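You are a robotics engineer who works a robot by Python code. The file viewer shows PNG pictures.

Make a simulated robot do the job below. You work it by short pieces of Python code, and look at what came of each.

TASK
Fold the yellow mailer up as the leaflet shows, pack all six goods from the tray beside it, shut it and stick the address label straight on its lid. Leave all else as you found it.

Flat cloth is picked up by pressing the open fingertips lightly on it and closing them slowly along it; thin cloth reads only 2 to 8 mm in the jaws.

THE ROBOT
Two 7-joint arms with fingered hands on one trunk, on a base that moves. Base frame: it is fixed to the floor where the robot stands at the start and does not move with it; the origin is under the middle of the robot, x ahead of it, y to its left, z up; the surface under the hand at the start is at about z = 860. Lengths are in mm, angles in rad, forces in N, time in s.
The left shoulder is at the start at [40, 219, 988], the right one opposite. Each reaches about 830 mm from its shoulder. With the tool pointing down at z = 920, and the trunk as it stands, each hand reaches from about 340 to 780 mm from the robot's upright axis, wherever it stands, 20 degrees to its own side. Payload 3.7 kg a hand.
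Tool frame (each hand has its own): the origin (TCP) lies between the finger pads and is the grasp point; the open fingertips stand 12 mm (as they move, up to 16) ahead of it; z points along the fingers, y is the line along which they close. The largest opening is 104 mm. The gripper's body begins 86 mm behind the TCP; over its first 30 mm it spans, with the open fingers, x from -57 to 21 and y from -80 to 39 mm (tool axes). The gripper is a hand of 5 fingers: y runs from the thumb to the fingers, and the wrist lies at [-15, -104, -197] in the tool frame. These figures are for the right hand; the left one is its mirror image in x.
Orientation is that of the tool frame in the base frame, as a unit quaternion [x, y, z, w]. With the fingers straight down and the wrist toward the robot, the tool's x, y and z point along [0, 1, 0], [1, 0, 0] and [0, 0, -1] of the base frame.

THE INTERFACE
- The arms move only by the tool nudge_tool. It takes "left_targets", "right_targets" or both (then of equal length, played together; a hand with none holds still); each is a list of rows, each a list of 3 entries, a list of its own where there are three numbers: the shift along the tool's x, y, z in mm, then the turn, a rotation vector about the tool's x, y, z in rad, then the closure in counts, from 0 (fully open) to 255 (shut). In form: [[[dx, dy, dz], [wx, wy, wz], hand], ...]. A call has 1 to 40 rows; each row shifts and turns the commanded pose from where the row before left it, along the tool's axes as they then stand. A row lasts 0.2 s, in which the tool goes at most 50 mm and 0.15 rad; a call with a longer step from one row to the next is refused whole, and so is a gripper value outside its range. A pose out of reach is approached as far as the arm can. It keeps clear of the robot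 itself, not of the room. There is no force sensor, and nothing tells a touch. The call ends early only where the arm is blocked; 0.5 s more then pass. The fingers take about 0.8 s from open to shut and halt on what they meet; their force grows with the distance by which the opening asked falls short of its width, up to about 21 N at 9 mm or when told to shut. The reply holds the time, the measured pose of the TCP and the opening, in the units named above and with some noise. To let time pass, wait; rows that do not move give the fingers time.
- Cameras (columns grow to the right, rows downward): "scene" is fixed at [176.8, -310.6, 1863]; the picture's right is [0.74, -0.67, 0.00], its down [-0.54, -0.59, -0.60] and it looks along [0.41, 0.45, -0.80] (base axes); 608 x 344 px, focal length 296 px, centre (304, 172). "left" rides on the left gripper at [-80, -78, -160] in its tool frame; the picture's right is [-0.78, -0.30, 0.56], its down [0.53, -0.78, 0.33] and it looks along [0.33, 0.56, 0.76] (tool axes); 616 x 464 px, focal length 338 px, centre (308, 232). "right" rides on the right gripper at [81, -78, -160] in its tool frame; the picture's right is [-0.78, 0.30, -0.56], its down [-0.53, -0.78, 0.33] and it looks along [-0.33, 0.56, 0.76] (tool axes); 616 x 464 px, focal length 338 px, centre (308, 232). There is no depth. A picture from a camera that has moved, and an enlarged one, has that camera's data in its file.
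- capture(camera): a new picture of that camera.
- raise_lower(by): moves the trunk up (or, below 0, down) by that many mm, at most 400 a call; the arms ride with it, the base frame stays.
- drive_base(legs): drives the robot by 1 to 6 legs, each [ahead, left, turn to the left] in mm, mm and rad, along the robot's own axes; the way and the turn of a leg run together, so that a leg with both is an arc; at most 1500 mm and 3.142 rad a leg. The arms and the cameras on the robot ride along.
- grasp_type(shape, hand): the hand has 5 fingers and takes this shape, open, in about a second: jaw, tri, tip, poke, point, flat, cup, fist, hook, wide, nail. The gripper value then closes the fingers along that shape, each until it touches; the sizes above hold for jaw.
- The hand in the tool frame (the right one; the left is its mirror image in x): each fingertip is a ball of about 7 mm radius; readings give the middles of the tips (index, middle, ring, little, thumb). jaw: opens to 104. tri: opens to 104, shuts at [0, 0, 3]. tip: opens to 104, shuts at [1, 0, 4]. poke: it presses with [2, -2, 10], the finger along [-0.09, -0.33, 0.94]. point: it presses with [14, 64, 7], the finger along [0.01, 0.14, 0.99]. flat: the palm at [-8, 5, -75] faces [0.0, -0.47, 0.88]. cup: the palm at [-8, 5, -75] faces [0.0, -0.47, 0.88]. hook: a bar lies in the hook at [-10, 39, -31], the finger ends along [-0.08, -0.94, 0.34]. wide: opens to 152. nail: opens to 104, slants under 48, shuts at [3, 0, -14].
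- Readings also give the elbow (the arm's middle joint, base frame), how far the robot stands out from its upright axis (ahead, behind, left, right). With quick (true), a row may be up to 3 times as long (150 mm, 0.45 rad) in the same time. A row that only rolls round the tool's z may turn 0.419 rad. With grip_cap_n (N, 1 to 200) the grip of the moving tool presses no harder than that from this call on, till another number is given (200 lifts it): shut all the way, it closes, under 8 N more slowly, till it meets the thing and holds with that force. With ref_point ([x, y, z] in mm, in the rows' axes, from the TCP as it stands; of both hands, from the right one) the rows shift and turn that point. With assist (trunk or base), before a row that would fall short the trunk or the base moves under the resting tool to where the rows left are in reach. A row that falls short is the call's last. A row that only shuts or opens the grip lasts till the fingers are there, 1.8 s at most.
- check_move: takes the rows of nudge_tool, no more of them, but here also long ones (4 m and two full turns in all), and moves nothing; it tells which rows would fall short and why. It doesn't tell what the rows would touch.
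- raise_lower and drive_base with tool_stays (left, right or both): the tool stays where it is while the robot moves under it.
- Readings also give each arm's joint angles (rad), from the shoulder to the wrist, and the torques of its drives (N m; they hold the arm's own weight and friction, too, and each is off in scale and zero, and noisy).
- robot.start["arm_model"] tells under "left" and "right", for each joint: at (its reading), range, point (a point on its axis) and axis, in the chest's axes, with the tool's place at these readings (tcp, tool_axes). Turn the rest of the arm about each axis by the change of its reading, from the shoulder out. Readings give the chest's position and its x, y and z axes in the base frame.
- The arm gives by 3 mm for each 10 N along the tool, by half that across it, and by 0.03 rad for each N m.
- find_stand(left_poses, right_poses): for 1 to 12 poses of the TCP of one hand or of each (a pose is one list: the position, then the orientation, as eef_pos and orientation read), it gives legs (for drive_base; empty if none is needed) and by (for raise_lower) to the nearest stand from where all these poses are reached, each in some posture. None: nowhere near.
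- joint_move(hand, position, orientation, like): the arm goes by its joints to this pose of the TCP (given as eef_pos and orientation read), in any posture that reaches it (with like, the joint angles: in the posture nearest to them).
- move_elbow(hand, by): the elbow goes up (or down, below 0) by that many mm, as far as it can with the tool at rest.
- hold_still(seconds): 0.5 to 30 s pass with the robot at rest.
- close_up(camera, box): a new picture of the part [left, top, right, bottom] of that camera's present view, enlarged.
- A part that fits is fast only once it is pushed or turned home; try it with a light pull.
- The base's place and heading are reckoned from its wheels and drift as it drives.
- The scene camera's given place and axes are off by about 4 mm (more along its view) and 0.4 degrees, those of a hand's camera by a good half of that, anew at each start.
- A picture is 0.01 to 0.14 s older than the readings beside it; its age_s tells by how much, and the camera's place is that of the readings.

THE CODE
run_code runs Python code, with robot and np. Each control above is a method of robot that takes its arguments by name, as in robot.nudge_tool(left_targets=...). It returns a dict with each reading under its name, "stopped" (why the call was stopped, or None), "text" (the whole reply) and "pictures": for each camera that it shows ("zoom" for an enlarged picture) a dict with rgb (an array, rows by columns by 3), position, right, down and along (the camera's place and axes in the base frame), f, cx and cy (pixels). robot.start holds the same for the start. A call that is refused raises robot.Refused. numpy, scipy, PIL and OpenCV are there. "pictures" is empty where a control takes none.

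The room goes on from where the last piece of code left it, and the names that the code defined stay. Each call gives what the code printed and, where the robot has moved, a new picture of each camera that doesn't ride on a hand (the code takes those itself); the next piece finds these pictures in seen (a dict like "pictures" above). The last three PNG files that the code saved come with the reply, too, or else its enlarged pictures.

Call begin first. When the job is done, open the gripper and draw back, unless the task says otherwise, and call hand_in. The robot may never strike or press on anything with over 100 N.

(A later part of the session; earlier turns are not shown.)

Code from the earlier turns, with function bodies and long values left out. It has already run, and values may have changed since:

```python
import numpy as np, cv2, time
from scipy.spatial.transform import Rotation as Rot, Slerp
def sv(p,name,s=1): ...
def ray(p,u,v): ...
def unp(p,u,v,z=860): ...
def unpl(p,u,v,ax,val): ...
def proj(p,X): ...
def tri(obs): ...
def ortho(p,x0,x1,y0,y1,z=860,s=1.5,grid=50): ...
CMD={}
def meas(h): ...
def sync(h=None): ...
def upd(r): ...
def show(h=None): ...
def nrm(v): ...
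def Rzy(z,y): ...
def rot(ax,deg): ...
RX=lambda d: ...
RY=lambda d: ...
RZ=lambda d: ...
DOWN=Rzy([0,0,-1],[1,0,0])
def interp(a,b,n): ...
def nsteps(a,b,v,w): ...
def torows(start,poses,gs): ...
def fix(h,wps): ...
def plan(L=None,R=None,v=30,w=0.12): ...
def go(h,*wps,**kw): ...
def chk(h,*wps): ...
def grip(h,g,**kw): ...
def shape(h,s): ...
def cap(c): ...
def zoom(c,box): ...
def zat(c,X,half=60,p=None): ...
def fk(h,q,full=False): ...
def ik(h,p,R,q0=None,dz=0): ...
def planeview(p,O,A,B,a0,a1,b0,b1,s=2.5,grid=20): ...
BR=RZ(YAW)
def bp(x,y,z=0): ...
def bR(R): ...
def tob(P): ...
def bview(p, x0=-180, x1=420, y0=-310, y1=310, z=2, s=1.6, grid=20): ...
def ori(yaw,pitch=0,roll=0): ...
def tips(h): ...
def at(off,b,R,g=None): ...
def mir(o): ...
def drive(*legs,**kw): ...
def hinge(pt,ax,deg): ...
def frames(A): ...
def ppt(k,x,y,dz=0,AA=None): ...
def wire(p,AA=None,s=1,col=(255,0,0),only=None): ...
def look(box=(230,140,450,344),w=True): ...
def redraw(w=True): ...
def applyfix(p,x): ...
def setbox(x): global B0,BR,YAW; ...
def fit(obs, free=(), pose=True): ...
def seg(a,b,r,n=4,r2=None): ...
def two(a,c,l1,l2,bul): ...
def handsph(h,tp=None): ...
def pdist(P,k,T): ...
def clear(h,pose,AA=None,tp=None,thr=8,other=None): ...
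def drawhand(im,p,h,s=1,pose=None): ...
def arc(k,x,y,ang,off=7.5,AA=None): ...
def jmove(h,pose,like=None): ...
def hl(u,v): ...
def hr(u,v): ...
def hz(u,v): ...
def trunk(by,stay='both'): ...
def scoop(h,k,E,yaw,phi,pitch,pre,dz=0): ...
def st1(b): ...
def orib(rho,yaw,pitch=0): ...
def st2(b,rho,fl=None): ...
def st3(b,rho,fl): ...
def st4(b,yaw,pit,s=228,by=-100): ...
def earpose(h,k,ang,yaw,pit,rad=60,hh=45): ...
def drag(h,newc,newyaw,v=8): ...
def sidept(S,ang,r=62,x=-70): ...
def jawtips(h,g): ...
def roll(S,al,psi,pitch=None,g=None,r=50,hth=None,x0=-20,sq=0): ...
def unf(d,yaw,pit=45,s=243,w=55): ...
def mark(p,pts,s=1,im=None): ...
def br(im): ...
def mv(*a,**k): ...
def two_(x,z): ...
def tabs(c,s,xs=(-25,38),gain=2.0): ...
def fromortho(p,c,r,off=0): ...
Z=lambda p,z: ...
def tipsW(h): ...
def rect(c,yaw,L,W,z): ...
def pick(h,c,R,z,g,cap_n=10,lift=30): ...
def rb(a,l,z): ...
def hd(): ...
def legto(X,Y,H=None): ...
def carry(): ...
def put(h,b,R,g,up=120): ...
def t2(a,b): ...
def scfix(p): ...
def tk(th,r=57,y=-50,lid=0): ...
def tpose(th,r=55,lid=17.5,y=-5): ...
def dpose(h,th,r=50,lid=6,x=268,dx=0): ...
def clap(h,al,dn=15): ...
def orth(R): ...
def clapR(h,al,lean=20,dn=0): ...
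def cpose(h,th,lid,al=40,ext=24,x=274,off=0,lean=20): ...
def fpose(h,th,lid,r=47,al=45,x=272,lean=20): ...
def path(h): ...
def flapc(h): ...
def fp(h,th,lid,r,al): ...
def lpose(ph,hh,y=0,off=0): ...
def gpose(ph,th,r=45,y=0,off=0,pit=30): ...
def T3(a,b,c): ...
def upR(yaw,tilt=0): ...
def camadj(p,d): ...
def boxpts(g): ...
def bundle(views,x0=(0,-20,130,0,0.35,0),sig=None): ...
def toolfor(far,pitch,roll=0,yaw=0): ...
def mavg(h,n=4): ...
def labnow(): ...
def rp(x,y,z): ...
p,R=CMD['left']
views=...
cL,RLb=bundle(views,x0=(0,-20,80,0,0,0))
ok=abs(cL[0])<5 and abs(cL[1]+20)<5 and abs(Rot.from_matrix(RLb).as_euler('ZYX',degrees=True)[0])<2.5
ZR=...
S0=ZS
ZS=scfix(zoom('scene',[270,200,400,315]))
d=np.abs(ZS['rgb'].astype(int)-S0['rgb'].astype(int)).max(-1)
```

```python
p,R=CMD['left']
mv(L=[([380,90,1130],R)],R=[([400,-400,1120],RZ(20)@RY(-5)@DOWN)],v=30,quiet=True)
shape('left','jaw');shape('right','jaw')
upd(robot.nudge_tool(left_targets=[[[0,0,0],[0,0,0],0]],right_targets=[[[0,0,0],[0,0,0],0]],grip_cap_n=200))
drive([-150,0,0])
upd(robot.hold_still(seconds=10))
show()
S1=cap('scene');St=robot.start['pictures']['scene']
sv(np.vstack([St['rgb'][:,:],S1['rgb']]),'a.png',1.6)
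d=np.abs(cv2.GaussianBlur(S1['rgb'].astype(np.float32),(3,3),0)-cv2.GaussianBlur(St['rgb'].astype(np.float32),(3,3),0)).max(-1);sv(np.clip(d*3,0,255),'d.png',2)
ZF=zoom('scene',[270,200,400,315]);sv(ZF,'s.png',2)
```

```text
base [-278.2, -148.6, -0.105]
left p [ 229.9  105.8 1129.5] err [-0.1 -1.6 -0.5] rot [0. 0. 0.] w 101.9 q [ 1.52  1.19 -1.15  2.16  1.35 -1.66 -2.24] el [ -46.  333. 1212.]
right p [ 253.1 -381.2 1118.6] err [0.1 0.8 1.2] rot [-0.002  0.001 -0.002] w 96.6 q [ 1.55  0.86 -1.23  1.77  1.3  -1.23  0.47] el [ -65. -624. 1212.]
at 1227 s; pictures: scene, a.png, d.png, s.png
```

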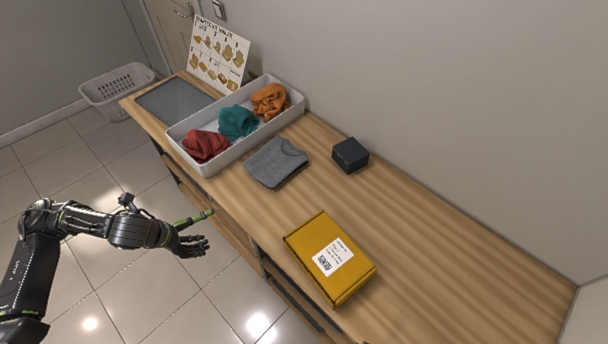

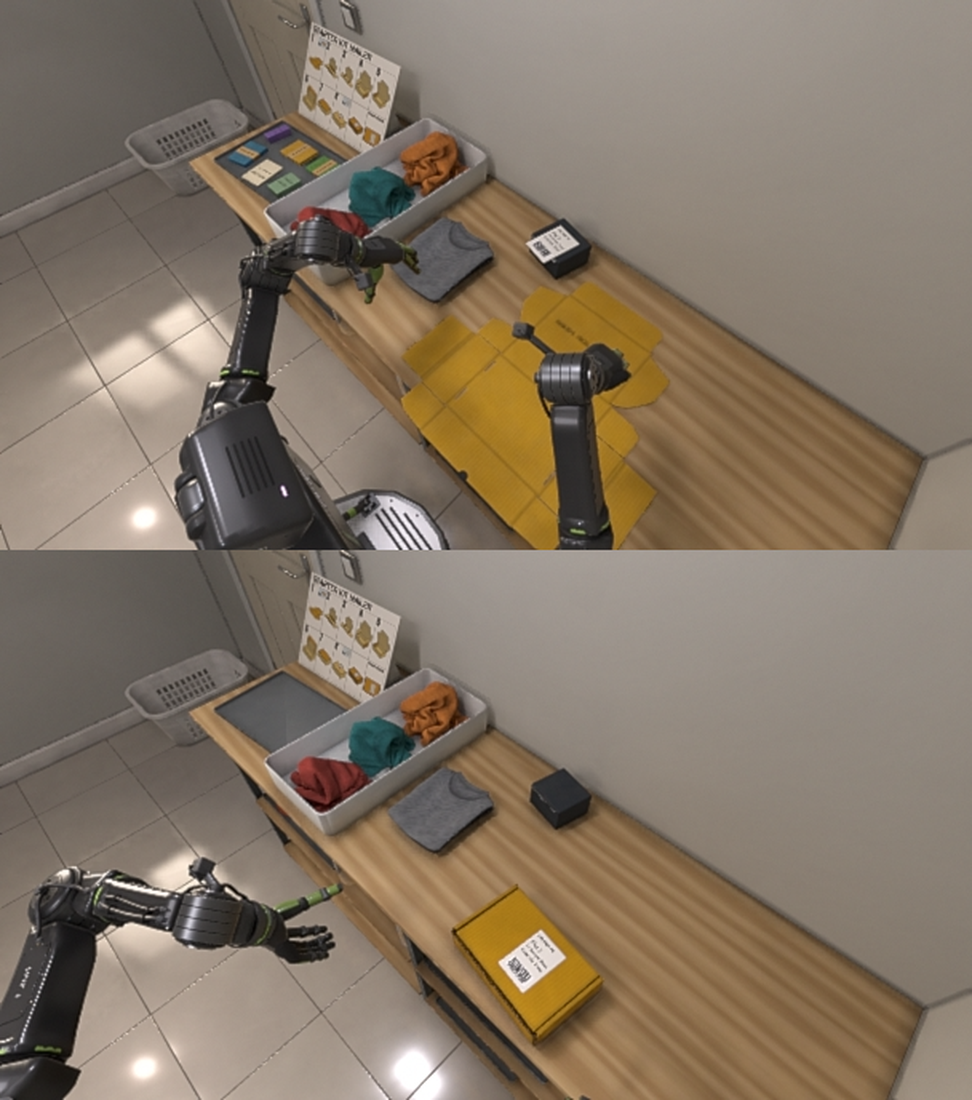

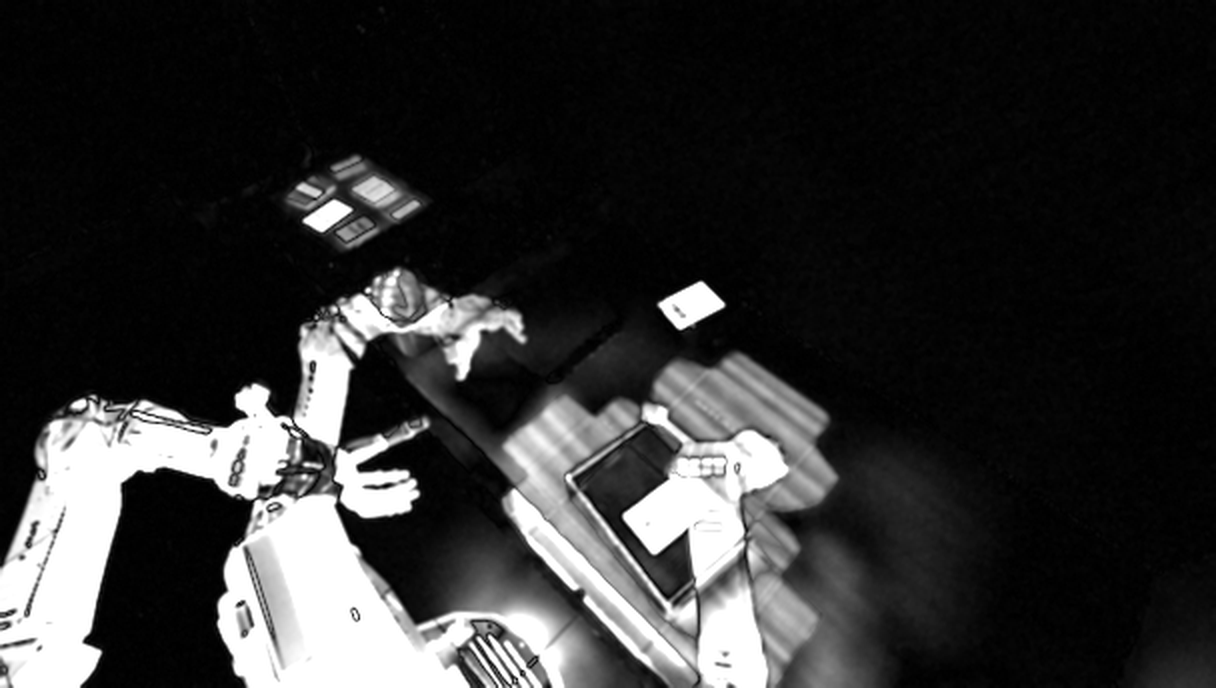

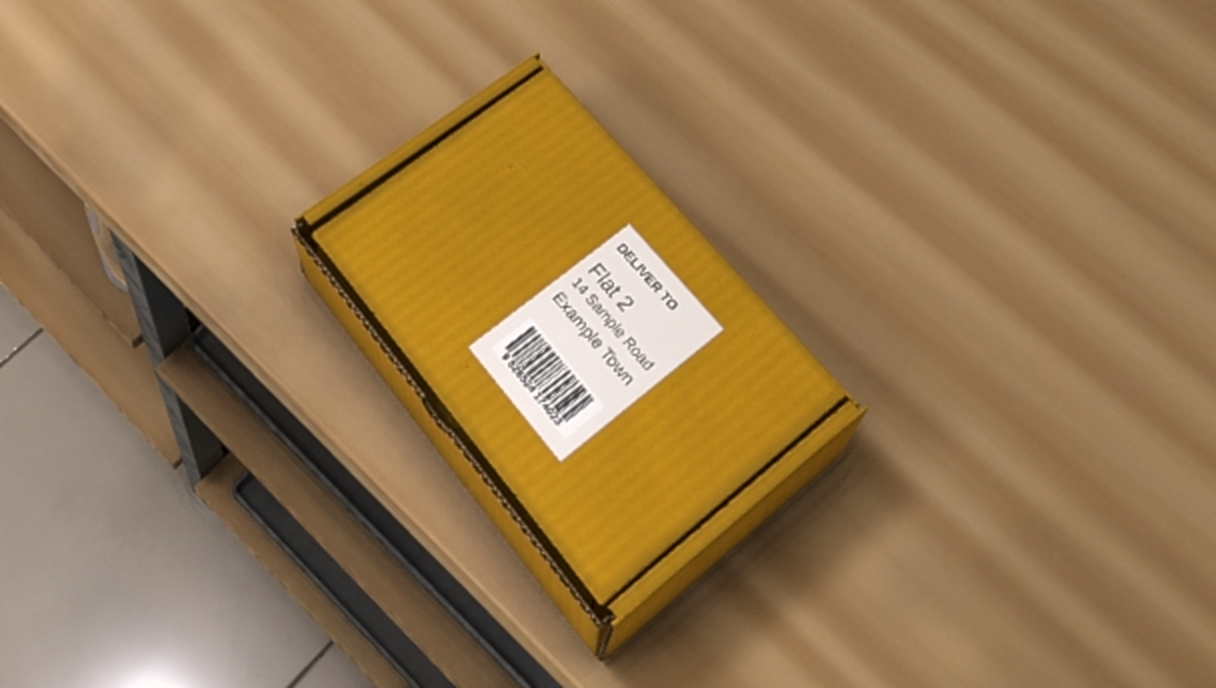

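Request:
hand_in()

```text
Handed in.
```

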